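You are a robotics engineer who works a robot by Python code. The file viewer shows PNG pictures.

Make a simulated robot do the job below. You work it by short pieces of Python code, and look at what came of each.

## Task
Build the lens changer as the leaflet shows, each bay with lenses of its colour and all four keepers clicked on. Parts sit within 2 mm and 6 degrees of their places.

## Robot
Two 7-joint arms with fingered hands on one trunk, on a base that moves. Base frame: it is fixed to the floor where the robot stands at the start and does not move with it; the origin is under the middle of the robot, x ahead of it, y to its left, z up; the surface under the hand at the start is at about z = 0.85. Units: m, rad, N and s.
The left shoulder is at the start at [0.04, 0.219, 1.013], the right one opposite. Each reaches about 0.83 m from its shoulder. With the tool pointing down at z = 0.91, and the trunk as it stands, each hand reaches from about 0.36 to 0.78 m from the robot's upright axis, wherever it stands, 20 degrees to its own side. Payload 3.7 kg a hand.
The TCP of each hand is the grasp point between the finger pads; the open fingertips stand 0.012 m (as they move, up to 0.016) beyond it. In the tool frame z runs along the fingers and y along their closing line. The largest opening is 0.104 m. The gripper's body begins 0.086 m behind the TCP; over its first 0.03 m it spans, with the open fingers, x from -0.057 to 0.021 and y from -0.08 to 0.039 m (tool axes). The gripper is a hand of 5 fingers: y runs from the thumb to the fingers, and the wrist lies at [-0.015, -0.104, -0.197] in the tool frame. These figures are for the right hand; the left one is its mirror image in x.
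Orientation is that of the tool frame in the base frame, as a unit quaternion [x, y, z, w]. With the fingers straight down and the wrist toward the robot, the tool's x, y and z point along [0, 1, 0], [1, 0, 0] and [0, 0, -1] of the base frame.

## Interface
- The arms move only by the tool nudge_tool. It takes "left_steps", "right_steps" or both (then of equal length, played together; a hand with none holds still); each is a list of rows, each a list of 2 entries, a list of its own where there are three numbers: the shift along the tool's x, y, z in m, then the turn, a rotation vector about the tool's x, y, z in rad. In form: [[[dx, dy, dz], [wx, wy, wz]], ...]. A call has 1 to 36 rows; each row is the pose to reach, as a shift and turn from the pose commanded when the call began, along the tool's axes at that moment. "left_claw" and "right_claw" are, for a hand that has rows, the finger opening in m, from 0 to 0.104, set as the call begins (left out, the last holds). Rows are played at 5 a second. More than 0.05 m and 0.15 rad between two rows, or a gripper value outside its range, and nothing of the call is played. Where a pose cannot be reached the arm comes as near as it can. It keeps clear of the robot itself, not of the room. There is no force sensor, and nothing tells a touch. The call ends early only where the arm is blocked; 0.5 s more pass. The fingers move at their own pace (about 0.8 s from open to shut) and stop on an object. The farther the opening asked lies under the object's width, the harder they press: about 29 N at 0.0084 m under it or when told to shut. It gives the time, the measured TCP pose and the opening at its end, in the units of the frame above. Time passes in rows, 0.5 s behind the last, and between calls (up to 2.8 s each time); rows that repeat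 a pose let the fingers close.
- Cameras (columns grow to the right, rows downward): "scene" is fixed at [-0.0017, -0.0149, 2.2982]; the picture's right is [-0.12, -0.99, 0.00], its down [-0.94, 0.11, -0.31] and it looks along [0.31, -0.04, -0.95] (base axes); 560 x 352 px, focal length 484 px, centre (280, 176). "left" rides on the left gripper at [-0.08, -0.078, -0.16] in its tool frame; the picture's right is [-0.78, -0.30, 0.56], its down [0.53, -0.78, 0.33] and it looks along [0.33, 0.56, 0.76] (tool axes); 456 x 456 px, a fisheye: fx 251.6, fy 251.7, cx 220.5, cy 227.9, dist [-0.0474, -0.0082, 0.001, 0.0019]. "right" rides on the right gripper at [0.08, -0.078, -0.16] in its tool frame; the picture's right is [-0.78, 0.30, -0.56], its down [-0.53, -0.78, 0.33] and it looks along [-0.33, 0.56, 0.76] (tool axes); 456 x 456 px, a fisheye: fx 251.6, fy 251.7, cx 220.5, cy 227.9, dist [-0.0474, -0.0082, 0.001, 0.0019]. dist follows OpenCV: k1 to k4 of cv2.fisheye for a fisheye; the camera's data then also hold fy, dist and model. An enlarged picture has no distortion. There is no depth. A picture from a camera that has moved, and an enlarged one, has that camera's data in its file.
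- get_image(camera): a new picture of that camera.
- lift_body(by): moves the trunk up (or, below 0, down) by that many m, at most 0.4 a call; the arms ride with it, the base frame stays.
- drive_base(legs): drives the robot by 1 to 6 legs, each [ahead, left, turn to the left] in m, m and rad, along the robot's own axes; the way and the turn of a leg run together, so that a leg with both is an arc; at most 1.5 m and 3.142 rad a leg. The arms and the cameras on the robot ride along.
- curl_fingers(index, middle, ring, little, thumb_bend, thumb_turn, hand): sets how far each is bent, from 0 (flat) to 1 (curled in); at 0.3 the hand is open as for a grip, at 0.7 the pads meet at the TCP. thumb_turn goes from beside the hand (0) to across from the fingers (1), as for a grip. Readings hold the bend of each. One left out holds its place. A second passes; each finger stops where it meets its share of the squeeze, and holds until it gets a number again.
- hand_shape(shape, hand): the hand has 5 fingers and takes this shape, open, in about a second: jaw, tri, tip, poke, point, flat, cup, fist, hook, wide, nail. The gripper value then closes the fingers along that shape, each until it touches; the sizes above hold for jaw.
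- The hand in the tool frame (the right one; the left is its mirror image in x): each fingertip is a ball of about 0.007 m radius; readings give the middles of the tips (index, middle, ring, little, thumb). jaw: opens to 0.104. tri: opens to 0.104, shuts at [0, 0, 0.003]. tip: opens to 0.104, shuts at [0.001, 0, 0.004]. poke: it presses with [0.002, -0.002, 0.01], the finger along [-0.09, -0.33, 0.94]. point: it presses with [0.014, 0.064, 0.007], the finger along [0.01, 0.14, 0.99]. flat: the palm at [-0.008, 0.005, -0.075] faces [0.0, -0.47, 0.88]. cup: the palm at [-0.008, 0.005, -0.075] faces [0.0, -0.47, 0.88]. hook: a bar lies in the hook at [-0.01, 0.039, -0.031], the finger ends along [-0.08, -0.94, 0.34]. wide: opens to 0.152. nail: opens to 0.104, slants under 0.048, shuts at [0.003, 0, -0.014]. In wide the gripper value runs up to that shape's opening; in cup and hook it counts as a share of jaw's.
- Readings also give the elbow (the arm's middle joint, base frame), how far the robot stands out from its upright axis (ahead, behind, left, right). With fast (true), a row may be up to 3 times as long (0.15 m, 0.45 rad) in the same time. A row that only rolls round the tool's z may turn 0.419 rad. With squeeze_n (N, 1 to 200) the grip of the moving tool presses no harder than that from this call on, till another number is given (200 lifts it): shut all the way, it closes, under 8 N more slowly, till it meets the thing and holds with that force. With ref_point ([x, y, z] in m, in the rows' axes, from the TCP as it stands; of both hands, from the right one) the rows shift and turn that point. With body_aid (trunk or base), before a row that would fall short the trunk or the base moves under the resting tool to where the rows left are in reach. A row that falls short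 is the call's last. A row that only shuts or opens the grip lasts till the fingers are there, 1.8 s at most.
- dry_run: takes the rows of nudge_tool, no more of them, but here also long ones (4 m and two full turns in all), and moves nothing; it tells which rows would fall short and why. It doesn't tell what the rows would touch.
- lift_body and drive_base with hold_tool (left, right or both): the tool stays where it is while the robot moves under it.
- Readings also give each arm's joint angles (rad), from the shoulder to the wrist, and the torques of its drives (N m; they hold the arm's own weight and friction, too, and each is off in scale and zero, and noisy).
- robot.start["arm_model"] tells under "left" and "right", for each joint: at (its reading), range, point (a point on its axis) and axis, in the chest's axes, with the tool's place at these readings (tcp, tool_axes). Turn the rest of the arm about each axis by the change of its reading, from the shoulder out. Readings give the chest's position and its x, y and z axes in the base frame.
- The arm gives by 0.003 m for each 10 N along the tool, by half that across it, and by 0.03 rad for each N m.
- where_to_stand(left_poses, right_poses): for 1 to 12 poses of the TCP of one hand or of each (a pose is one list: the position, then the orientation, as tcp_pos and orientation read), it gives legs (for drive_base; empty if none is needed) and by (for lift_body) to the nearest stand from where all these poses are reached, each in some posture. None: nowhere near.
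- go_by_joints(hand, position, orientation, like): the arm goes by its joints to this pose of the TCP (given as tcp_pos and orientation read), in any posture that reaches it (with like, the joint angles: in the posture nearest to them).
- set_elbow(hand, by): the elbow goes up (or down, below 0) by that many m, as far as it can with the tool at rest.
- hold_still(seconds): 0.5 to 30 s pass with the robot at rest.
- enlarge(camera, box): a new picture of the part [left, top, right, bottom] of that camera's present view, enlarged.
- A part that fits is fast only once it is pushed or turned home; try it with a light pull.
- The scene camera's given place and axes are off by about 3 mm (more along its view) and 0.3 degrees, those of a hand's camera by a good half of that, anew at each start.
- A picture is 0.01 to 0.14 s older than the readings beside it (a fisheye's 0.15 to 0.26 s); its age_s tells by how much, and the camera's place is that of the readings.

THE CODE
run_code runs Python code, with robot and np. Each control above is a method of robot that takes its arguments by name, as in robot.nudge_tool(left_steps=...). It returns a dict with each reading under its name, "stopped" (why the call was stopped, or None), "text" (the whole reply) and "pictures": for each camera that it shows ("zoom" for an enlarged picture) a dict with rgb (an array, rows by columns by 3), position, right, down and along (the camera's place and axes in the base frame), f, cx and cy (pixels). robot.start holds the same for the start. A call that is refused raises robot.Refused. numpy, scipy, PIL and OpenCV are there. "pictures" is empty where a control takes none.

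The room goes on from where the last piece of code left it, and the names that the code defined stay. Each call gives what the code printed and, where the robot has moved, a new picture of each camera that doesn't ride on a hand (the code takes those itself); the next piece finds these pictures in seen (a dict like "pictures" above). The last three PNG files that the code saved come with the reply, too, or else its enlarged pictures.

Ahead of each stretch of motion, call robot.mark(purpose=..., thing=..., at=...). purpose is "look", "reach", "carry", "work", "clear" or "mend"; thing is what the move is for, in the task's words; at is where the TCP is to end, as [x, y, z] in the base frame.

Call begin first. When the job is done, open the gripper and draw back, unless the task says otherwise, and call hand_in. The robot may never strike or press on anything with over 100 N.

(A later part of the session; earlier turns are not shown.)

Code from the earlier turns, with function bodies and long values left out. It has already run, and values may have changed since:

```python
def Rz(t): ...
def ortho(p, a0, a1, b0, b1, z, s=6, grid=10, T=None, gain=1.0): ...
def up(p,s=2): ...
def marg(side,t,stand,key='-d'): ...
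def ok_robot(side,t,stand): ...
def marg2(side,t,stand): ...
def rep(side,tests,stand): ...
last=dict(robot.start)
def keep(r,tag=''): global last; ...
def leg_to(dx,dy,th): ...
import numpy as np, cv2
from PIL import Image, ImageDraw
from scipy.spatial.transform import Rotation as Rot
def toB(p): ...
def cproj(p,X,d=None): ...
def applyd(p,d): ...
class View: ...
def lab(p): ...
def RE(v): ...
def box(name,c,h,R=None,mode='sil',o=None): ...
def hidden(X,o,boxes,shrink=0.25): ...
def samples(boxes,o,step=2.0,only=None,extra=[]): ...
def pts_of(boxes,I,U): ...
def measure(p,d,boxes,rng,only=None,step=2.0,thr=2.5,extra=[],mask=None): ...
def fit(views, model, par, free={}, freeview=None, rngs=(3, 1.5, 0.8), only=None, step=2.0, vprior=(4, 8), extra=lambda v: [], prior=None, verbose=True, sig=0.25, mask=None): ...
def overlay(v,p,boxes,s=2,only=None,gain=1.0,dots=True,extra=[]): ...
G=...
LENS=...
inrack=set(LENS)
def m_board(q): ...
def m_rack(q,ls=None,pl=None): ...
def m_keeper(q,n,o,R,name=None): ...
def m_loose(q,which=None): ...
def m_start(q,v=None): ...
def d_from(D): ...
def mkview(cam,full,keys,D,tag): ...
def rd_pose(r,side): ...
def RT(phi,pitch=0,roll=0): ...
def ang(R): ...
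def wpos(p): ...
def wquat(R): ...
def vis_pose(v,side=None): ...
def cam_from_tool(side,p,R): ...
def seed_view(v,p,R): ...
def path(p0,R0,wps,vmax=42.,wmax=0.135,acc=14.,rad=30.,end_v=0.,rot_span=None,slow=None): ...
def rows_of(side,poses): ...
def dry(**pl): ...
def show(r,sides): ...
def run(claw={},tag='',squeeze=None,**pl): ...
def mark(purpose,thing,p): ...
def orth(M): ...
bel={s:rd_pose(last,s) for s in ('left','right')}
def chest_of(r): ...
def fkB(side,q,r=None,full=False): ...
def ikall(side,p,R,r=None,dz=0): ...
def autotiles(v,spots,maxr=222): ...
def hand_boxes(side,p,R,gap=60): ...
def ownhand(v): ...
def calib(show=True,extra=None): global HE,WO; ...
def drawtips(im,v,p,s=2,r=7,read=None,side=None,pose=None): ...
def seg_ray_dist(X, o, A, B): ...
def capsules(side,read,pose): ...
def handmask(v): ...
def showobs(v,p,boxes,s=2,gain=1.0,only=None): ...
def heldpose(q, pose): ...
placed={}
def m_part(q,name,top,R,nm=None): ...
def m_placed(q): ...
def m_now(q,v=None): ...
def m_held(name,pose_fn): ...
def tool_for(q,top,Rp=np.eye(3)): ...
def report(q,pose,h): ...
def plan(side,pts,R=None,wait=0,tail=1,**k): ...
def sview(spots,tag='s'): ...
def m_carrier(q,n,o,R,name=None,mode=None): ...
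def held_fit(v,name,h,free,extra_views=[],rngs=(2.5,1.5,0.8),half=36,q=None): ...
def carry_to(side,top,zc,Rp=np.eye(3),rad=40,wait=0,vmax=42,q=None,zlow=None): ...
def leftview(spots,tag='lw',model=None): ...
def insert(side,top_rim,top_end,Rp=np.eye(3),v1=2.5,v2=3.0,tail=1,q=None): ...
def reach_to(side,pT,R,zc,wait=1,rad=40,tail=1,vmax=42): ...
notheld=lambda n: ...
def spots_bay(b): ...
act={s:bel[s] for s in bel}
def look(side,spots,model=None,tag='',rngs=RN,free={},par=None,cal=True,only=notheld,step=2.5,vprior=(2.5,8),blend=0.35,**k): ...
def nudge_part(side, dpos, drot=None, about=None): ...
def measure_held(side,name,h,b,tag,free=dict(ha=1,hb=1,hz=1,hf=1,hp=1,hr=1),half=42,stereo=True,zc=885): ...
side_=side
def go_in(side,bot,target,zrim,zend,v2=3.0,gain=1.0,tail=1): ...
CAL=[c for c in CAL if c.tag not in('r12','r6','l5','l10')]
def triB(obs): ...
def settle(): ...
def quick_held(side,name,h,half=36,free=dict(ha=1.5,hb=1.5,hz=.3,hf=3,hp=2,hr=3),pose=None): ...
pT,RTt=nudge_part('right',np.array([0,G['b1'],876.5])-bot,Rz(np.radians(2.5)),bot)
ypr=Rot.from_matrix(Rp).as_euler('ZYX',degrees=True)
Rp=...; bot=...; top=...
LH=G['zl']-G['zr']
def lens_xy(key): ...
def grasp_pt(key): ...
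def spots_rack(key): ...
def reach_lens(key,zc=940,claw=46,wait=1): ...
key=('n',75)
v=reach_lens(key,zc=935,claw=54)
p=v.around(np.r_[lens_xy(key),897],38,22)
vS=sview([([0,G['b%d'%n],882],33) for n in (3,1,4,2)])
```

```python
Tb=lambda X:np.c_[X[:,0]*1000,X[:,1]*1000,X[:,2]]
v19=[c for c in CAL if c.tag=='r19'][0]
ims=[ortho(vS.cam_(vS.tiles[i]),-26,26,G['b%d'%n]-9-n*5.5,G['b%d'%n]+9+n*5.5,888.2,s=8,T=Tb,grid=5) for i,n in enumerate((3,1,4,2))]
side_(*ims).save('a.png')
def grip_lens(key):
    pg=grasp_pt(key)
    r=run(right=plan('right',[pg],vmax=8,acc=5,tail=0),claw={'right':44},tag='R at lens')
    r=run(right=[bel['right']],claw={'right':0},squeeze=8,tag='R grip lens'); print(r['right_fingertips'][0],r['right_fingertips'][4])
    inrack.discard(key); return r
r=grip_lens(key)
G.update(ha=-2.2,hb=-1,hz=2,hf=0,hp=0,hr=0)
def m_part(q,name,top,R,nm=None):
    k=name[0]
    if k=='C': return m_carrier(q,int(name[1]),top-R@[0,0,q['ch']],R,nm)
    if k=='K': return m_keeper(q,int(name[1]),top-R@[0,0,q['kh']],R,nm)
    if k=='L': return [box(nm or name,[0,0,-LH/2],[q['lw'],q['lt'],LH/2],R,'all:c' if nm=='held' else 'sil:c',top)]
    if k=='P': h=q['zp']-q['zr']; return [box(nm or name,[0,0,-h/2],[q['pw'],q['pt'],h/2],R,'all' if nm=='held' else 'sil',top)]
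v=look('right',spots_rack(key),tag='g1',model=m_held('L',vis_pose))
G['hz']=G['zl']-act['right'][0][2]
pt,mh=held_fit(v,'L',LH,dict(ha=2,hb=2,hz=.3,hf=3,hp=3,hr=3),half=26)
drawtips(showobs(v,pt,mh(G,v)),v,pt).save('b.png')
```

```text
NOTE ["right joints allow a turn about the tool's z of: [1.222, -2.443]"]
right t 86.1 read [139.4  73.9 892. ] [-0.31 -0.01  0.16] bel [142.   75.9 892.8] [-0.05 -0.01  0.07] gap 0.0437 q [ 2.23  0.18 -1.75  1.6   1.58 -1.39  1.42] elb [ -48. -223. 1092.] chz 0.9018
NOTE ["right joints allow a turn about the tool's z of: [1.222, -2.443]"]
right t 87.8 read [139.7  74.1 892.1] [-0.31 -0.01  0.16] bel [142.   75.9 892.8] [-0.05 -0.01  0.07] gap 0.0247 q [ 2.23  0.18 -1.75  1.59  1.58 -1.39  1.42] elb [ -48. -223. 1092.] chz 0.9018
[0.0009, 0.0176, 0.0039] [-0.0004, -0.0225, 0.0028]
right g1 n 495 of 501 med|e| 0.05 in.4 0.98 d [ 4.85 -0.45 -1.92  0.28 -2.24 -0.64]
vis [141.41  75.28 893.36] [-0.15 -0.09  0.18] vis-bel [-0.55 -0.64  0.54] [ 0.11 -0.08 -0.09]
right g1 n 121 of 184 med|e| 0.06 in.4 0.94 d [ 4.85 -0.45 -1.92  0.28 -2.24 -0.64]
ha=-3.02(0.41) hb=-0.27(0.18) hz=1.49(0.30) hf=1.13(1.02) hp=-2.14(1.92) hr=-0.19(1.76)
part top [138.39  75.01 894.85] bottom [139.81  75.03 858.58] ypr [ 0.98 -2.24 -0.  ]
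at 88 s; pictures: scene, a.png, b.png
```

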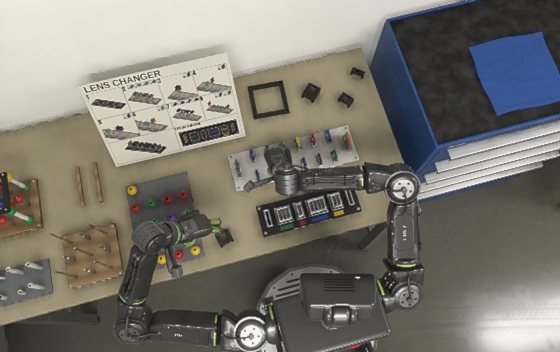

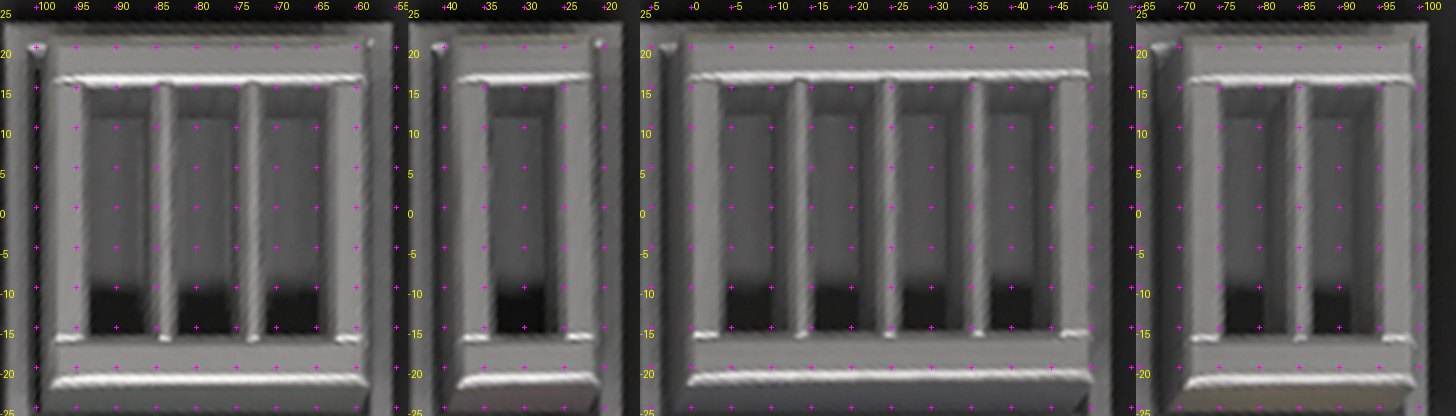

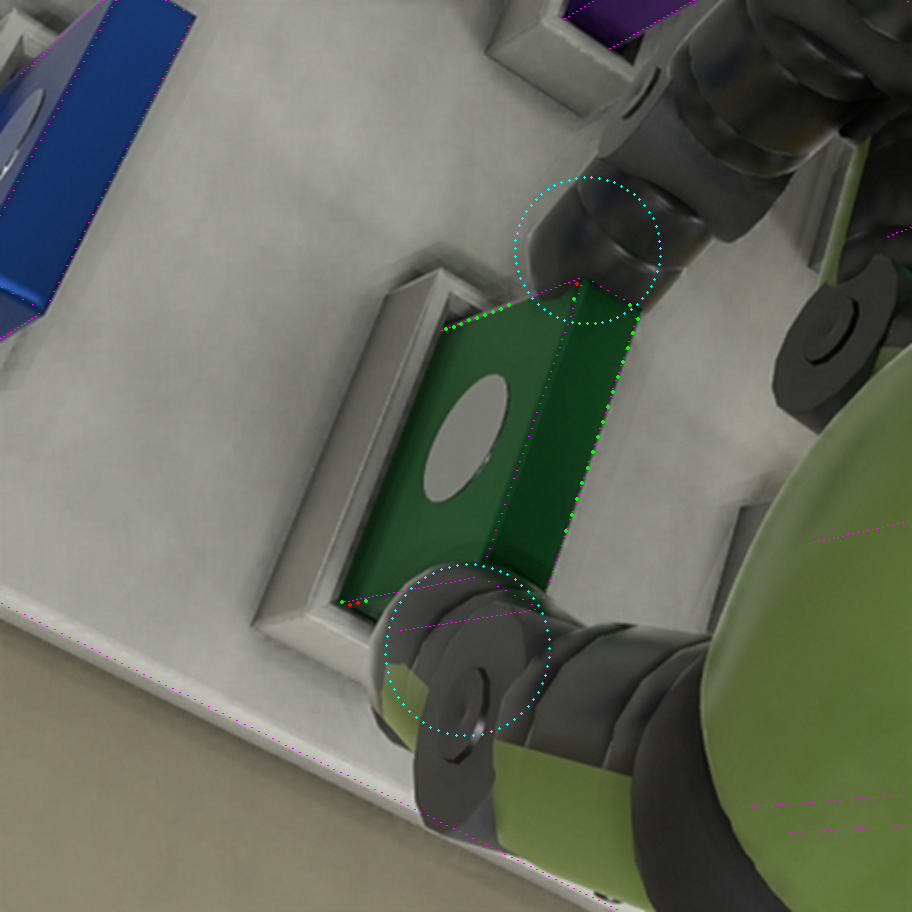

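```python
G.update(C3A=-0.15,C3B=78.45,C3F=-0.1,C1A=0,C1B=29.7,C1F=0.3,C4A=0.4,C4B=-24.9,C4F=0.1,C2A=-0.3,C2B=-85.0,C2F=-0.2)
def slot(n,i):
    c='C%d'%n; return np.array([G[c+'A'],G[c+'B']+(i-(n-1)/2)*11.0])
def grasp_pt(key): return np.r_[lens_xy(key)+[2.8,0.9],G['zl']-2.3]
def carry_lens(key,n,i,bias=0.0,zb=892.5):
    s=slot(n,i); mark('carry',LENS[key]+' lens',[s[0]+3,s[1]+1,905])
    p0,R0_=bel['right']; q=dict(G); q.update(hf=0,hp=0,hr=0); pT,RTt=tool_for(q,[s[0],s[1]+bias,zb+LH])
    def slow(Pd,S): return np.minimum(5+0.8*S,5+0.7*(S[-1]-S))
    pl=plan('right',[[p0[0],p0[1],958],[pT[0],pT[1],958],pT],RTt,rad=[32,17],rot_span=(1,2),slow=slow,tail=0)
    d=robot.dry_run(right_steps=rows_of('right',pl)); assert d['text'].startswith('every'),d['text']
    r=run(right=pl,tag='R over slot'); settle(); print(last['right_fingertips'][0],last['right_fingertips'][4])
G.update(hf=0,hp=-1,hr=0,hb=-0.4)
carry_lens(key,3,0)
v,top,bot,Rp=measure_held('right','L',LH,slot(3,0)[1],'s1',free=dict(ha=1,hb=1,hz=1,hf=3,hp=3,hr=4),half=30,zc=900)
Image.open('a.png').resize((1824,912),Image.LANCZOS).save('a.png')
```

```text
NOTE ["right joints allow a turn about the tool's z of: [1.745, -3.316]"]
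right t 90.7 read [  0.7  67.7 925.4] [0.1  0.07 0.09] bel [  2.9  67.9 927.3] [0. 0. 0.] gap 0.0247 q [ 2.44  0.24 -1.6   1.94  1.78 -1.52  1.69] elb [ -99. -239. 1142.] chz 0.9036
[0.0009, 0.0176, 0.0039] [-0.0004, -0.0225, 0.0028]
right s1 n 991 of 1019 med|e| 0.12 in.4 0.98 d [ 4.33  0.19 -0.7   0.05 -0.97  1.83]
vis [  2.67  68.65 927.28] [ 0.26  0.03 -0.01] vis-bel [-0.21  0.8  -0.03] [-0.01  0.03  0.26]
left lw n 841 of 881 med|e| 0.12 in.4 0.98 d [-0.99  2.33  3.11 -2.97 -1.86  2.2 ]
right s1 n 212 of 240 med|e| 0.07 in.4 0.95 d [ 4.33  0.19 -0.7   0.05 -0.97  1.83]
left lw n 175 of 203 med|e| 0.27 in.4 0.72 d [-0.99  2.33  3.11 -2.97 -1.86  2.2 ]
ha=-3.71(0.16) hb=0.36(0.12) hz=2.41(0.15) hf=0.60(0.32) hp=-2.21(0.32) hr=-1.77(0.17)
part top [ -1.04  69.   929.69] bottom [  0.35  67.89 893.44] ypr [ 0.85 -2.18 -1.78]
at 91 s; pictures: scene, a.png
```

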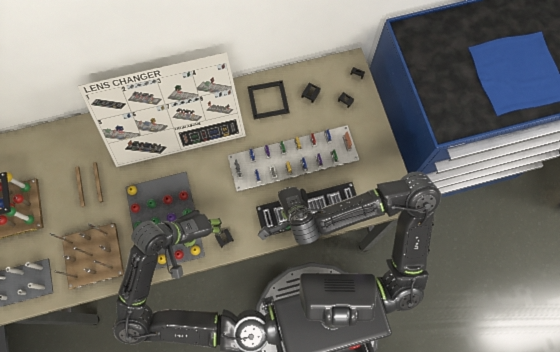

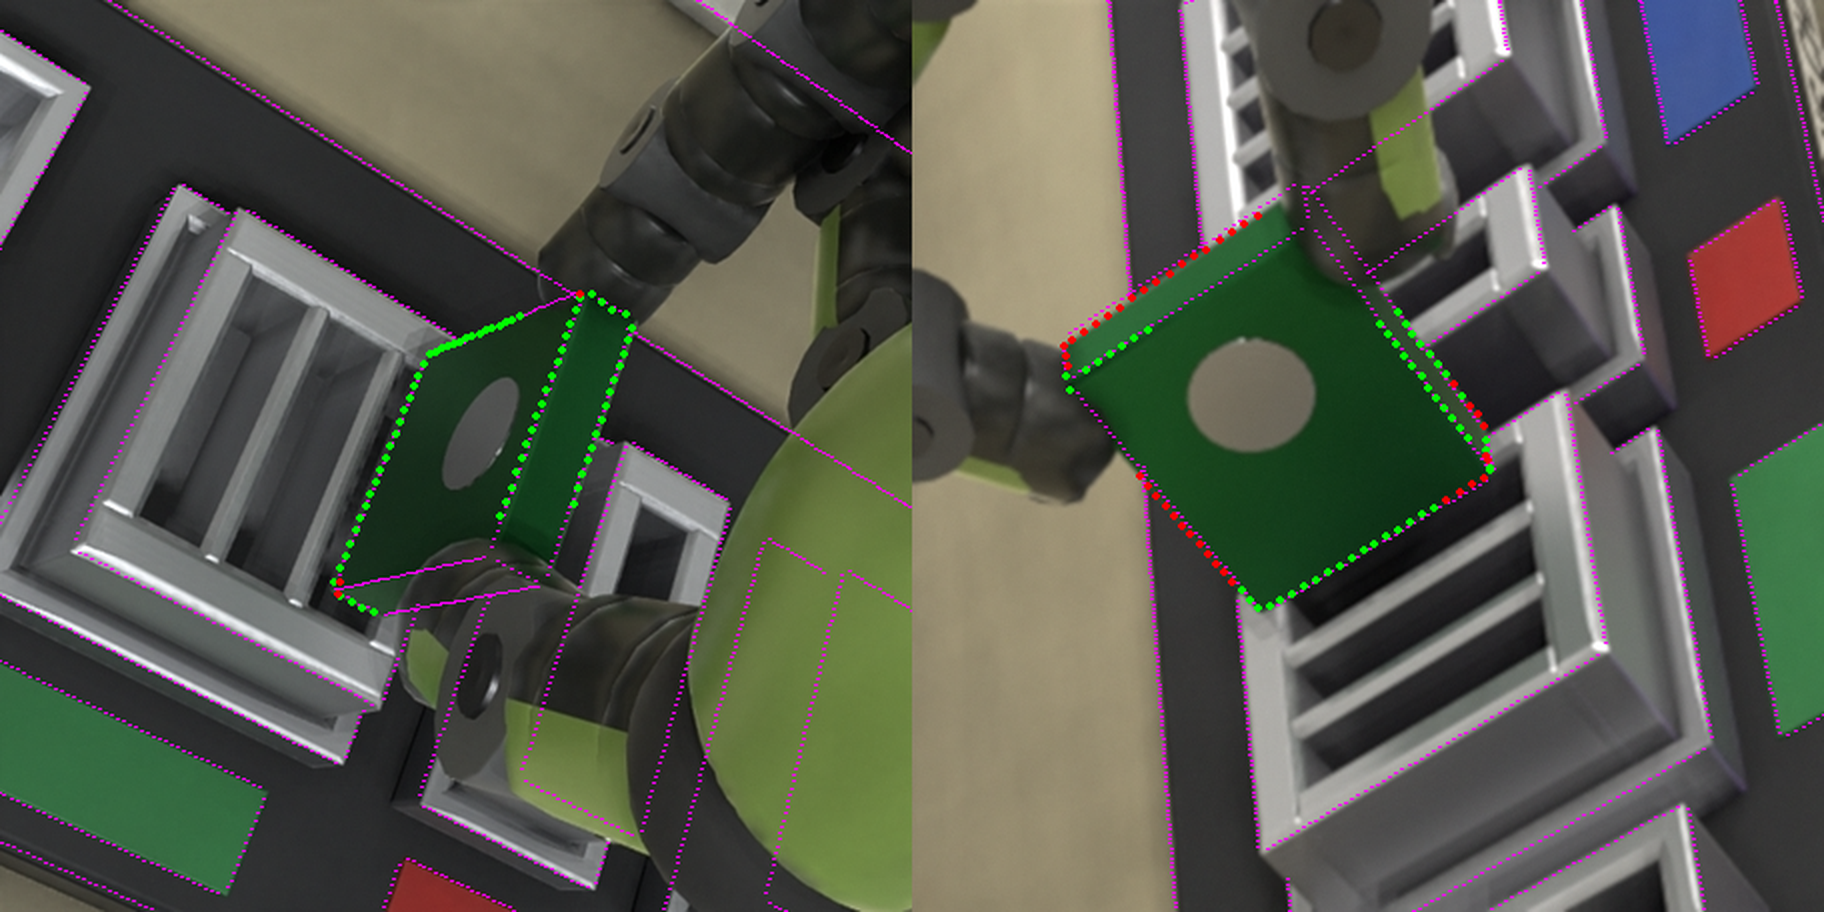

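```python
G.update(Lw=15.0,Lt=3.5,Lh=36.5)
def m_part(q,name,top,R,nm=None):
    k=name[0]
    if k=='C': return m_carrier(q,int(name[1]),top-R@[0,0,q['ch']],R,nm)
    if k=='K': return m_keeper(q,int(name[1]),top-R@[0,0,q['kh']],R,nm)
    if k=='L': return [box(nm or name,[0,0,-q['Lh']/2],[q['Lw'],q['Lt'],q['Lh']/2],R,'all:c' if nm=='held' else 'sil:c',top)]
    if k=='P': h=q['zp']-q['zr']; return [box(nm or name,[0,0,-h/2],[q['pw'],q['pt'],h/2],R,'all' if nm=='held' else 'sil',top)]
vl=leftview([([0,67,910],30)],model=m_held('L',lambda v:act['right']))
pt,mh=held_fit(v,'L',LH,dict(ha=1,hb=1,hz=1,hf=3,hp=3,hr=4,Lw=.4,Lt=.3,Lh=1),half=26,extra_views=[vl],rngs=(1.2,.8,.6))
report(G,act['right'],G['Lh'])
side_(showobs(v,pt,mh(G,v),2),showobs(vl,vl.tiles[0],mh(G,vl),2)).save('a.png')
```

```text
left lw n 834 of 874 med|e| 0.12 in.4 0.98 d [-0.77  2.43  3.08 -3.58 -1.07  2.2 ]
right s1 n 266 of 309 med|e| 0.04 in.4 0.99 d [ 4.33  0.19 -0.7   0.05 -0.97  1.83]
left lw n 152 of 191 med|e| 0.08 in.4 0.99 d [-0.77  2.43  3.08 -3.58 -1.07  2.2 ]
ha=-3.01(0.17) hb=-0.26(0.10) hz=1.29(0.14) hf=-0.17(0.30) hp=-1.04(0.35) hr=-0.92(0.22) Lw=14.94(0.06) Lt=3.46(0.06) Lh=34.90(0.18)
part top [ -0.34  68.38 928.57] bottom [  0.3   67.79 892.28] ypr [ 0.08 -1.01 -0.93]
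part top [ -0.34  68.38 928.57] bottom [  0.28  67.81 893.69] ypr [ 0.08 -1.01 -0.93]
at 91 s; pictures: a.png
```

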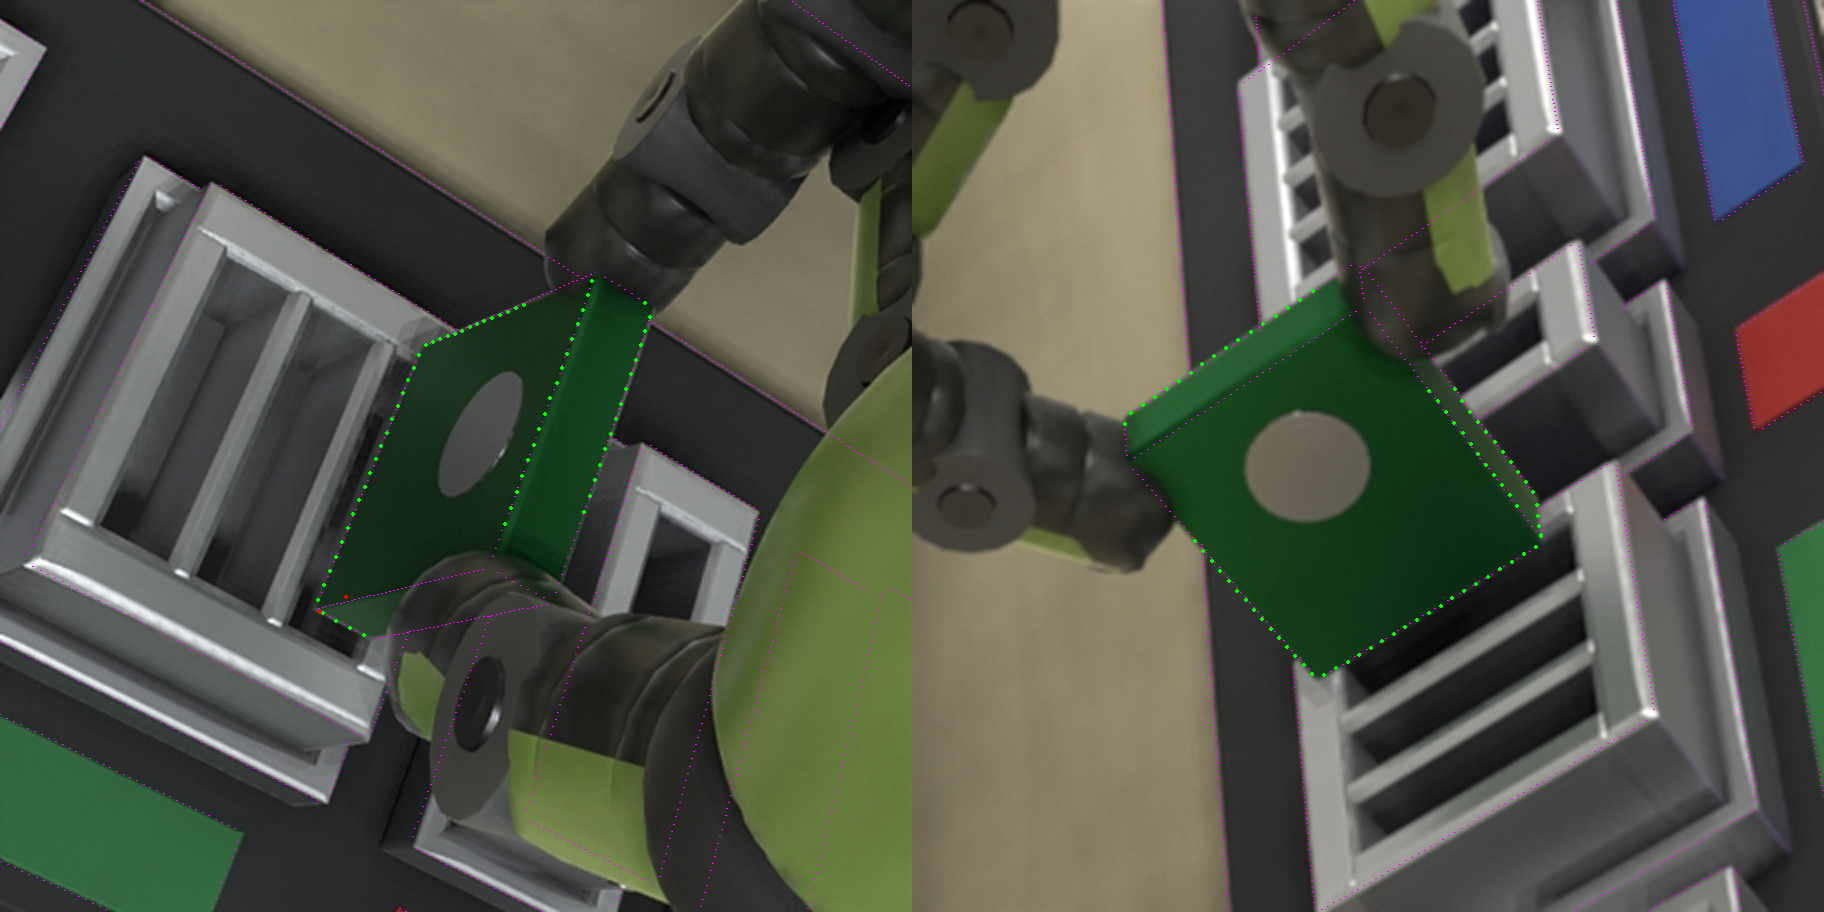

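```python
G.update(Lw=14.95,Lt=3.47,Lh=35.0); LH=35.0
fit([v,vl],mh,G,free=dict(C3A=.5,C3B=.5,C3F=.5),freeview=[],only=lambda x:x=='C3',rngs=(1.0,.6),step=1.5,mask=handmask)
top,Rp=report(G,act['right'],LH); bot=top-Rp@[0,0,LH]; print(slot(3,0))
r=run(right=go_in('right',bot,slot(3,0),890.0,871.6,v2=4.5,tail=0),tag='R lens in'); settle()
v,top,bot,Rp=measure_held('right','L',LH,slot(3,0)[1],'i1',free=dict(ha=1,hb=1,hz=3,hf=3,hp=3,hr=4),half=30,zc=895)
```

```text
right s1 n 379 of 383 med|e| 0.07 in.4 0.98 d [ 4.33  0.19 -0.7   0.05 -0.97  1.83]
left lw n 171 of 171 med|e| 0.16 in.4 1.00 d [-0.77  2.43  3.08 -3.58 -1.07  2.2 ]
C3A=-0.10(0.03) C3B=78.53(0.04) C3F=0.19(0.11)
part top [ -0.34  68.38 928.57] bottom [  0.28  67.81 893.58] ypr [ 0.08 -1.01 -0.93]
[-0.1004 67.5272]
NOTE ["right joints allow a turn about the tool's z of: [1.92, -3.491]"]
right t 93.1 read [ -1.   68.3 904.2] [ 0.1  -0.09  0.07] bel [  2.3  68.4 905.3] [ 0.09  0.01 -0.  ] gap 0.0247 q [ 2.41  0.23 -1.62  1.99  1.74 -1.49  1.74] elb [ -94. -241. 1137.] chz 0.9036
right i1 n 938 of 974 med|e| 0.10 in.4 0.98 d [ 4.88  0.19 -0.94 -0.28  1.44  0.65]
vis [  1.89  68.13 906.17] [0.24 0.08 0.01] vis-bel [-0.4  -0.23  0.87] [0.01 0.07 0.15]
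left lw n 821 of 873 med|e| 0.11 in.4 0.98 d [-1.01  2.09  3.28 -2.53 -2.07  2.13]
right i1 n 109 of 109 med|e| 0.03 in.4 1.00 d [ 4.88  0.19 -0.94 -0.28  1.44  0.65]
left lw n 79 of 90 med|e| 0.08 in.4 0.82 d [-1.01  2.09  3.28 -2.53 -2.07  2.13]
ha=-2.91(0.25) hb=-0.42(0.12) hz=1.36(0.17) hf=0.31(0.74) hp=-1.12(0.91) hr=-1.65(0.98)
part top [ -1.02  67.7  907.54] bottom [ -0.37  66.7  872.56] ypr [ 0.56 -1.04 -1.64]
at 94 s; pictures: scene, a.png
```

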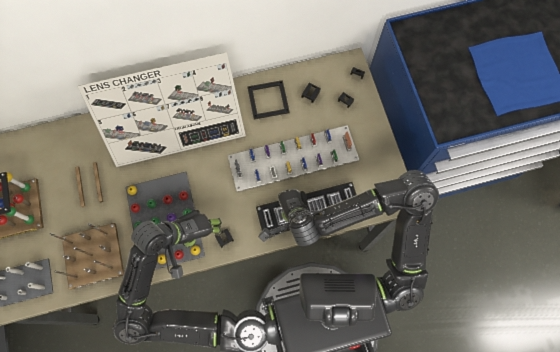

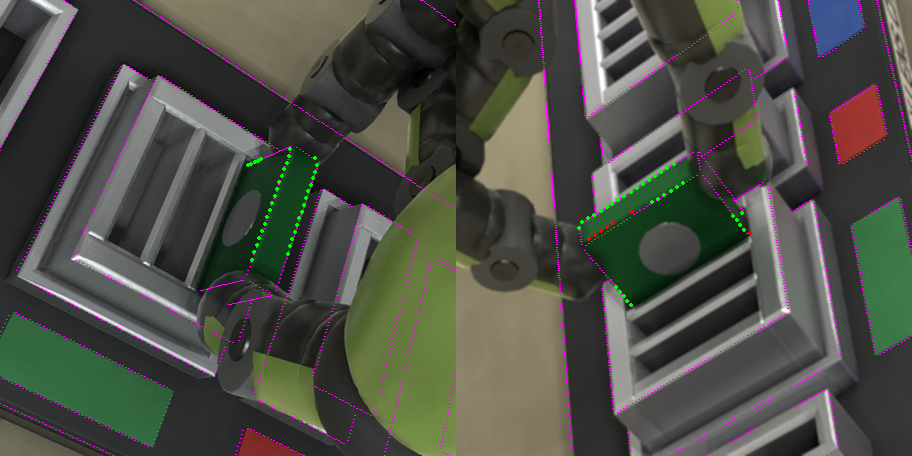

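```python
def put_lens(name,n,i,z=906.3):
    placed[name]=1; s=slot(n,i); G.update({name+'A':s[0],name+'B':s[1],name+'Z':z,name+'F':0,name+'P':0,name+'R':0})
def check_lens(name):
    vl=leftview([([0,G[name+'B'],897],24)],model=lambda q,v:[b if b[0]!=name else b[:4]+('occ',) for b in m_now(q)])
    vS=sview([([0,G[name+'B'],897],22)])
    fit([vl,vS],m_now,G,free={name+k:s for k,s in zip('ABZFPR',(.7,.5,2,1,1,1))},freeview=[],only=lambda x:x==name,rngs=(2,1,.7),step=1.2,mask=handmask)
    return vl,vS
put_lens('Lg0',3,0)
key=('f',25); v=reach_lens(key,zc=942,claw=44)
vl,vS=check_lens('Lg0')
p=v.around(np.r_[lens_xy(key),897],38,22)
side_(drawtips(overlay(v,p,m_now(G),1),v,p,1),showobs(vl,vl.tiles[0],m_now(G),1),showobs(vS,vS.tiles[0],m_now(G),1)).save('a.png')
```

```text
NOTE ["right joints allow a turn about the tool's z of: [1.222, -1.92]"]
right t 97.2 read [212.1  25.3 910.2] [0.1  0.07 0.09] bel [212.8  25.9 911.5] [-0.  0. -0.] gap 0.0451 q [ 2.17  0.24 -1.77  1.39  1.56 -1.35  1.15] elb [ -40. -244. 1073.] chz 0.904
right hf25 n 1114 of 1143 med|e| 0.09 in.4 0.94 d [ 3.53  0.35 -0.71  1.5  -2.    0.36]
vis [213.34  25.35 910.87] [ 0.24 -0.02  0.06] vis-bel [ 0.58 -0.56 -0.65] [ 0.06 -0.02  0.24]
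left lw n 931 of 964 med|e| 0.14 in.4 0.96 d [-1.09  1.96  3.47 -1.82 -2.3   2.16]
left lw n 122 of 122 med|e| 0.05 in.4 1.00 d [-1.09  1.96  3.47 -1.82 -2.3   2.16]
scene s n 29 of 29 med|e| 0.04 in.4 1.00 d [ 1.62 -0.38  6.59  5.55  4.84 -4.  ]
Lg0A=-0.78(0.11) Lg0B=67.69(0.09) Lg0Z=907.69(0.11) Lg0F=0.19(0.46) Lg0P=-0.06(0.45) Lg0R=-0.27(0.90)
at 98 s; pictures: scene, a.png
```

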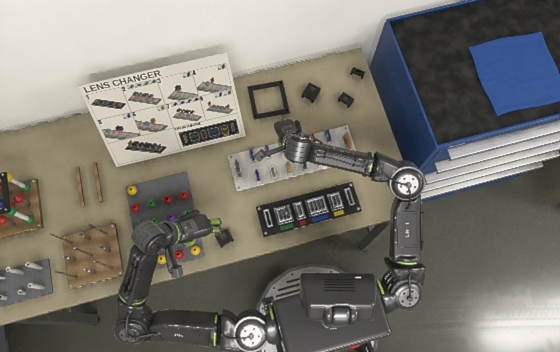

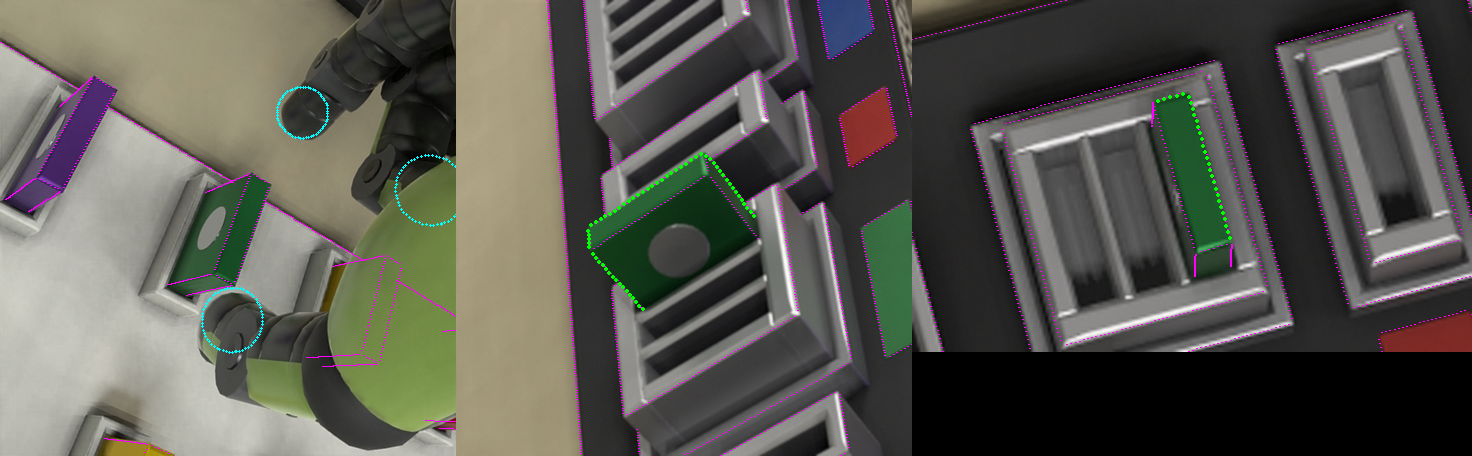

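```python
G.update(Lg0P=0,Lg0R=0)
def fetch_lens(key,n,i,bias=0.0):
    r=grip_lens(key); assert 0.021<r['right_finger_gap']<0.029
    G.update(ha=-2.8,hb=-0.7,hz=2.0,hf=0,hp=0,hr=0)
    carry_lens(key,n,i,bias=bias,zb=892.5); assert 0.021<last['right_finger_gap']<0.029
    v,top,bot,Rp=measure_held('right','L',LH,slot(n,i)[1],'s%s%d'%key,free=dict(ha=1.5,hb=1.5,hz=1.5,hf=3,hp=3,hr=4),half=28,zc=905)
    print('slot',slot(n,i),'err',(bot[:2]-slot(n,i)).round(2))
    return v,top,bot,Rp
v,top,bot,Rp=fetch_lens(key,3,1,bias=0.5)
```

```text
NOTE ["right joints allow a turn about the tool's z of: [1.396, -1.92]"]
right t 98.9 read [211.4  23.9 891.1] [0.1  0.07 0.09] bel [212.8  25.9 892.5] [ 0.08 -0.01  0.02] gap 0.0451 q [ 2.14  0.26 -1.78  1.43  1.53 -1.33  1.18] elb [ -35. -249. 1066.] chz 0.904
NOTE ["right joints allow a turn about the tool's z of: [1.396, -1.92]"]
right t 100.6 read [211.5  23.8 891.1] [0.1  0.07 0.09] bel [212.8  25.9 892.5] [ 0.08 -0.01  0.02] gap 0.0285 q [ 2.14  0.26 -1.78  1.43  1.53 -1.33  1.18] elb [ -35. -249. 1066.] chz 0.904
[0.0009, 0.0174, 0.0037] [0.0002, -0.0231, 0.0021]
NOTE ["right joints allow a turn about the tool's z of: [1.571, -3.316]"]
right t 103.9 read [  1.3  78.2 923.8] [0.1  0.07 0.09] bel [  2.7  79.7 925.5] [-0.  0. -0.] gap 0.0274 q [ 2.44  0.2  -1.6   1.91  1.78 -1.51  1.7 ] elb [ -97. -230. 1141.] chz 0.9032
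[0.001, 0.0179, 0.0038] [0.001, -0.0233, 0.0034]
right sf25 n 866 of 886 med|e| 0.09 in.4 0.97 d [ 4.61  1.84 -0.05 -0.15  0.17 -0.58]
vis [  3.15  80.05 926.33] [ 0.2   0.11 -0.01] vis-bel [0.45 0.32 0.83] [-0.01  0.11  0.2 ]
left lw n 787 of 824 med|e| 0.12 in.4 0.98 d [-0.92  2.2   3.06 -3.12 -1.57  2.16]
right sf25 n 253 of 266 med|e| 0.04 in.4 0.94 d [ 4.61  1.84 -0.05 -0.15  0.17 -0.58]
left lw n 179 of 217 med|e| 0.10 in.4 0.94 d [-0.92  2.2   3.06 -3.12 -1.57  2.16]
ha=-3.38(0.12) hb=1.16(0.11) hz=2.39(0.10) hf=0.07(0.30) hp=-1.39(0.26) hr=-0.21(0.17)
part top [ -0.23  81.2  928.73] bottom [  0.56  81.07 893.74] ypr [ 0.27 -1.29 -0.21]
slot [-0.1004 78.5272] err [0.66 2.54]
at 104 s; pictures: scene, a.png
```

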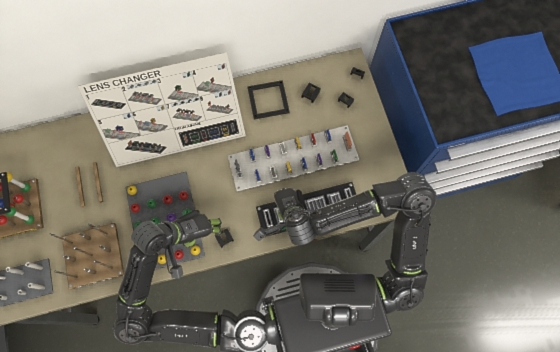

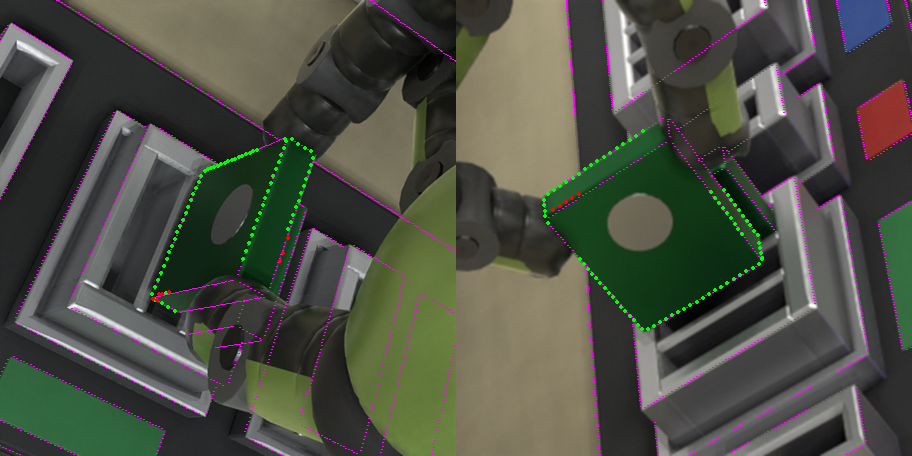

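```python
def grasp_pt(key): return np.r_[lens_xy(key)+[3.0,0.2],G['zl']-2.0]
def seat_lens(n,i,bot,Rp,tag):
    s=slot(n,i)
    for k in range(2):
        ypr=Rot.from_matrix(Rp).as_euler('ZYX',degrees=True); e=np.linalg.norm(bot[:2]-s)
        if e<1.3 and abs(ypr[0])<1.8: break
        pT,RTt=nudge_part('right',np.r_[s,min(bot[2],890.3-0.7*k)]-bot,Rz(np.radians(-ypr[0])) if abs(ypr[0])>=1.8 else None,bot)
        run(right=plan('right',[pT],RTt,vmax=3,acc=3,tail=0),tag='R rim'); settle()
        v,top,bot,Rp=measure_held('right','L',LH,s[1],'m'+tag,free=dict(ha=1,hb=1,hz=1,hf=3,hp=3,hr=4),half=28,zc=905); print('err',(bot[:2]-s).round(2))
    assert np.linalg.norm(bot[:2]-s)<1.3
    run(right=go_in('right',bot,s,889.3,872.4,v2=4.5,tail=0),tag='R lens in'); settle()
    v,top,bot,Rp=measure_held('right','L',LH,s[1],'i'+tag,free=dict(ha=1,hb=1,hz=3,hf=3,hp=3,hr=4),half=28,zc=895)
    return v,top,bot,Rp
v,top,bot,Rp=seat_lens(3,1,bot,Rp,'g1')
```

```text
NOTE ["right joints allow a turn about the tool's z of: [1.571, -3.316]"]
right t 105.3 read [ -0.8  77.1 920.4] [0.1  0.07 0.09] bel [  2.5  77.5 922.9] [ 0.07  0.04 -0.  ] gap 0.0274 q [ 2.44  0.21 -1.6   1.93  1.78 -1.5   1.71] elb [ -99. -234. 1141.] chz 0.9032
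right mg1 n 855 of 878 med|e| 0.09 in.4 0.98 d [ 5.73  0.4  -0.41 -0.46 -0.16  0.93]
vis [  2.08  77.52 922.46] [ 0.19  0.11 -0.  ] vis-bel [-0.41  0.01 -0.43] [-0.    0.07  0.12]
left lw n 794 of 828 med|e| 0.12 in.4 0.98 d [-0.91  2.22  3.07 -3.16 -1.52  2.18]
right mg1 n 244 of 266 med|e| 0.05 in.4 1.00 d [ 5.73  0.4  -0.41 -0.46 -0.16  0.93]
left lw n 171 of 210 med|e| 0.09 in.4 0.95 d [-0.91  2.22  3.07 -3.16 -1.52  2.18]
ha=-3.40(0.13) hb=1.25(0.11) hz=2.45(0.10) hf=0.05(0.30) hp=-1.39(0.28) hr=-0.30(0.17)
part top [ -1.33  78.76 924.92] bottom [ -0.54  78.57 889.93] ypr [ 0.24 -1.28 -0.3 ]
err [-0.44  0.05]
NOTE ["right joints allow a turn about the tool's z of: [1.745, -3.491]"]
right t 107.3 read [  0.9  76.6 903.4] [0.1 0.  0. ] bel [  2.5  77.5 904.9] [ 0.11  0.06 -0.  ] gap 0.0274 q [ 2.42  0.2  -1.62  1.96  1.75 -1.48  1.75] elb [ -91. -232. 1141.] chz 0.9032
right ig1 n 828 of 850 med|e| 0.10 in.4 0.98 d [ 5.47  2.13 -1.63 -2.    0.51  1.03]
vis [  2.45  77.27 905.68] [ 0.22  0.12 -0.04] vis-bel [-0.06 -0.2   0.74] [-0.04  0.06  0.11]
left lw n 790 of 838 med|e| 0.10 in.4 0.98 d [-1.06  2.12  3.16 -2.54 -2.08  2.12]
right ig1 n 138 of 138 med|e| 0.04 in.4 1.00 d [ 5.47  2.13 -1.63 -2.    0.51  1.03]
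left lw n 80 of 98 med|e| 0.08 in.4 0.90 d [-1.06  2.12  3.16 -2.54 -2.08  2.12]
ha=-2.51(0.17) hb=1.25(0.12) hz=2.74(0.16) hf=-0.19(0.68) hp=0.06(0.84) hr=-1.01(0.91)
part top [ -0.06  78.52 908.42] bottom [ -0.17  77.88 873.43] ypr [ 0.03  0.19 -1.05]
at 108 s; pictures: scene, a.png
```

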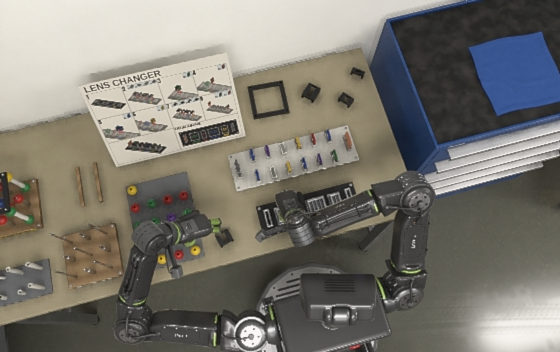

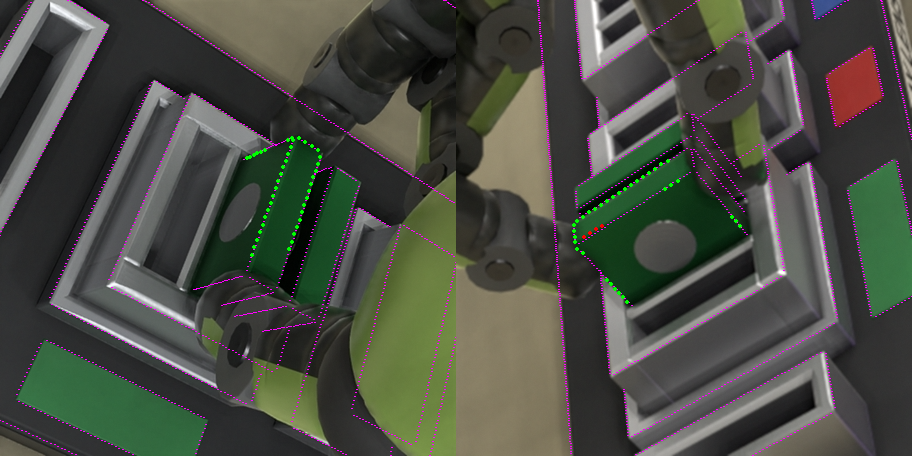

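```python
put_lens('Lg1',3,1,907.8)
key=('n',-125); v=reach_lens(key,zc=942,claw=44)
vl,vS=check_lens('Lg1')
p=v.around(np.r_[lens_xy(key),897],38,22)
side_(drawtips(overlay(v,p,m_now(G),1),v,p,1),showobs(vl,vl.tiles[0],m_now(G),1),showobs(vS,vS.tiles[0],m_now(G),1)).save('a.png')
```

```text
NOTE ["right joints allow a turn about the tool's z of: [2.094, -2.443]"]
right t 111.6 read [ 140.8 -125.8  910.7] [-0.15 -0.17  0.15] bel [ 143.  -124.8  911.8] [ 0.  0. -0.] gap 0.0438 q [ 2.26  0.76 -1.76  1.87  1.56 -1.41  1.11] elb [-110. -391. 1056.] chz 0.9023
right hn-125 n 784 of 831 med|e| 0.09 in.4 0.95 d [ 3.38 -0.07 -0.5   0.64 -1.71  0.34]
vis [ 141.87 -125.76  910.47] [-0.11 -0.23  0.04] vis-bel [-1.09 -0.98 -1.35] [ 0.04 -0.23 -0.11]
left lw n 985 of 1028 med|e| 0.13 in.4 0.96 d [-1.07  2.03  3.25 -2.11 -2.43  2.22]
left lw n 121 of 122 med|e| 0.06 in.4 0.98 d [-1.07  2.03  3.25 -2.11 -2.43  2.22]
scene s n 29 of 29 med|e| 0.02 in.4 1.00 d [ 1.62 -0.38  6.59  5.55  4.84 -4.  ]
Lg1A=-0.12(0.12) Lg1B=78.44(0.09) Lg1Z=907.93(0.11) Lg1F=-0.19(0.46) Lg1P=-0.08(0.47) Lg1R=0.07(0.89)
at 112 s; pictures: scene, a.png
```

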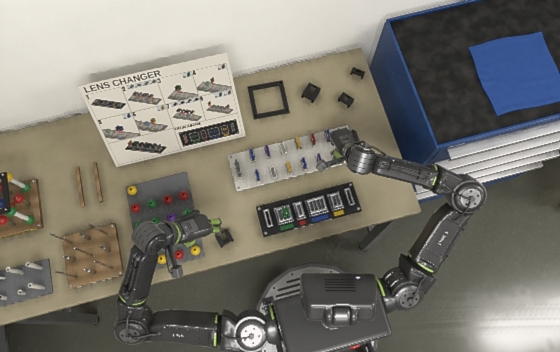

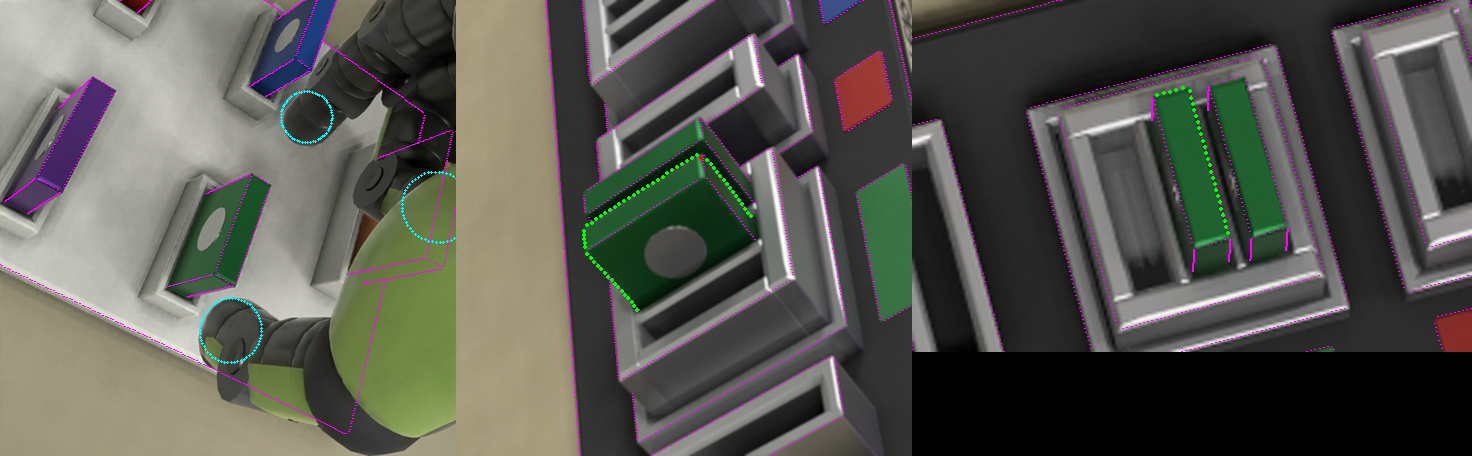

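```python
G.update(Lg1P=0,Lg1R=0)
def fetch_lens(key,n,i,bias=0.0):
    r=grip_lens(key); assert 0.021<r['right_finger_gap']<0.030
    G.update(ha=-3.0,hb=0.2,hz=2.0,hf=0,hp=0,hr=0)
    carry_lens(key,n,i,bias=bias,zb=893.5); assert 0.021<last['right_finger_gap']<0.030
    v,top,bot,Rp=measure_held('right','L',LH,slot(n,i)[1],'s%s%d'%key,free=dict(ha=1.5,hb=1.5,hz=1.5,hf=3,hp=3,hr=4),half=28,zc=905)
    print('slot',slot(n,i),'err',(bot[:2]-slot(n,i)).round(2))
    return v,top,bot,Rp
def fit_ok(v):
    e=np.concatenate([m['e'] for m in v.obs]); return len(e)>80 and np.mean(np.abs(e)<.4)>0.85
def seat_lens(n,i,bot,Rp,tag):
    s=slot(n,i)
    for k in range(2):
        ypr=Rot.from_matrix(Rp).as_euler('ZYX',degrees=True); e=np.linalg.norm(bot[:2]-s)
        if e<2.6 and abs(ypr[0])<1.8: break
        pT,RTt=nudge_part('right',np.r_[s,min(bot[2],890.8-0.7*k)]-bot,Rz(np.radians(-ypr[0])) if abs(ypr[0])>=1.8 else None,bot)
        run(right=plan('right',[pT],RTt,vmax=3,acc=3,tail=0),tag='R rim'); settle()
        v,top,bot,Rp=measure_held('right','L',LH,s[1],'m'+tag,free=dict(ha=1,hb=1,hz=1,hf=3,hp=3,hr=4),half=28,zc=905); print('err',(bot[:2]-s).round(2))
    assert np.linalg.norm(bot[:2]-s)<2.6
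    run(right=go_in('right',bot,s,889.6,872.5,v2=4.5,tail=0),tag='R lens in'); settle()
    v,top,bot,Rp=measure_held('right','L',LH,s[1],'i'+tag,free=dict(ha=1,hb=1,hz=3,hf=3,hp=3,hr=4),half=28,zc=895)
    return v,top,bot,Rp
def do_lens(key,n,i,name,bias=0.3):
    v,top,bot,Rp=fetch_lens(key,n,i,bias); im1=Image.open('a.png').copy()
    assert fit_ok(v) and np.linalg.norm(bot[:2]-slot(n,i))<5,'check fit'
    v,top,bot,Rp=seat_lens(n,i,bot,Rp,name); side_(im1,Image.open('a.png')).save('a.png')
    return v,top,bot,Rp
v,top,bot,Rp=do_lens(key,3,2,'Lg2')
```

```text
NOTE ["right joints allow a turn about the tool's z of: [2.094, -2.443]"]
right t 113.3 read [ 141.2 -125.5  891.2] [-0.31 -0.25  0.06] bel [ 143.  -124.8  892.8] [-0.04 -0.08  0.01] gap 0.0438 q [ 2.24  0.77 -1.78  1.91  1.52 -1.39  1.14] elb [-107. -393. 1051.] chz 0.9023
NOTE ["right joints allow a turn about the tool's z of: [2.094, -2.443]"]
right t 115.0 read [ 141.2 -125.5  891.4] [-0.31 -0.17  0.15] bel [ 143.  -124.8  892.8] [-0.04 -0.08  0.01] gap 0.0252 q [ 2.24  0.77 -1.78  1.91  1.52 -1.39  1.14] elb [-107. -393. 1051.] chz 0.9023
[-0.0008, 0.0182, 0.0041] [0.0002, -0.0202, 0.0035]
NOTE ["right joints allow a turn about the tool's z of: [1.396, -3.316]"]
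right t 118.4 read [  1.6  89.7 926.2] [-0.31 -0.25  0.06] bel [  2.9  89.6 926.5] [ 0.  0. -0.] gap 0.0252 q [ 2.44  0.16 -1.6   1.88  1.78 -1.51  1.7 ] elb [ -97. -222. 1147.] chz 0.9036
[-0.0008, 0.0182, 0.0041] [0.0002, -0.0202, 0.0035]
right sn-125 n 852 of 870 med|e| 0.09 in.4 0.99 d [ 4.72 -0.25 -0.85  0.37  1.88 -0.58]
vis [  3.86  90.21 927.67] [-0.15 -0.06 -0.02] vis-bel [0.96 0.59 1.17] [-0.02 -0.06 -0.15]
left lw n 740 of 778 med|e| 0.12 in.4 0.98 d [-0.96  2.14  3.16 -2.89 -1.89  2.1 ]
right sn-125 n 221 of 248 med|e| 0.04 in.4 0.99 d [ 4.72 -0.25 -0.85  0.37  1.88 -0.58]
left lw n 158 of 196 med|e| 0.10 in.4 0.92 d [-0.96  2.14  3.16 -2.89 -1.89  2.1 ]
ha=-1.94(0.21) hb=-0.39(0.11) hz=1.59(0.11) hf=-0.13(0.35) hp=0.36(0.42) hr=-0.99(0.16)
part top [  1.92  89.83 929.26] bottom [  1.74  89.21 894.26] ypr [-0.28  0.3  -1.01]
slot [-0.1004 89.5272] err [ 1.84 -0.31]
NOTE ["right joints allow a turn about the tool's z of: [1.396, -3.491]"]
right t 121.3 read [ -1.7  89.2 904.3] [-0.31 -0.33  0.14] bel [  2.   90.5 905.9] [-0.05 -0.02 -0.01] gap 0.0237 q [ 2.42  0.16 -1.62  1.93  1.75 -1.48  1.76] elb [ -92. -219. 1142.] chz 0.9036
right iLg2 n 790 of 812 med|e| 0.10 in.4 0.98 d [ 6.01  1.34  0.71  0.13  2.61 -0.81]
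vis [  1.59  91.17 905.98] [-0.22 -0.05  0.01] vis-bel [-0.43  0.64  0.07] [ 0.02 -0.03 -0.17]
left lw n 766 of 816 med|e| 0.11 in.4 0.98 d [-0.82  1.72  2.27 -3.44 -1.47  1.25]
right iLg2 n 136 of 136 med|e| 0.05 in.4 1.00 d [ 6.01  1.34  0.71  0.13  2.61 -0.81]
left lw n 67 of 82 med|e| 0.06 in.4 0.87 d [-0.82  1.72  2.27 -3.44 -1.47  1.25]
ha=-2.16(0.32) hb=-0.71(0.13) hz=1.90(0.19) hf=1.47(0.76) hp=-0.08(1.05) hr=-2.82(0.99)
part top [ -0.57  90.46 907.88] bottom [ -0.45  88.75 872.92] ypr [ 1.25 -0.13 -2.8 ]
at 122 s; pictures: scene, a.png
```

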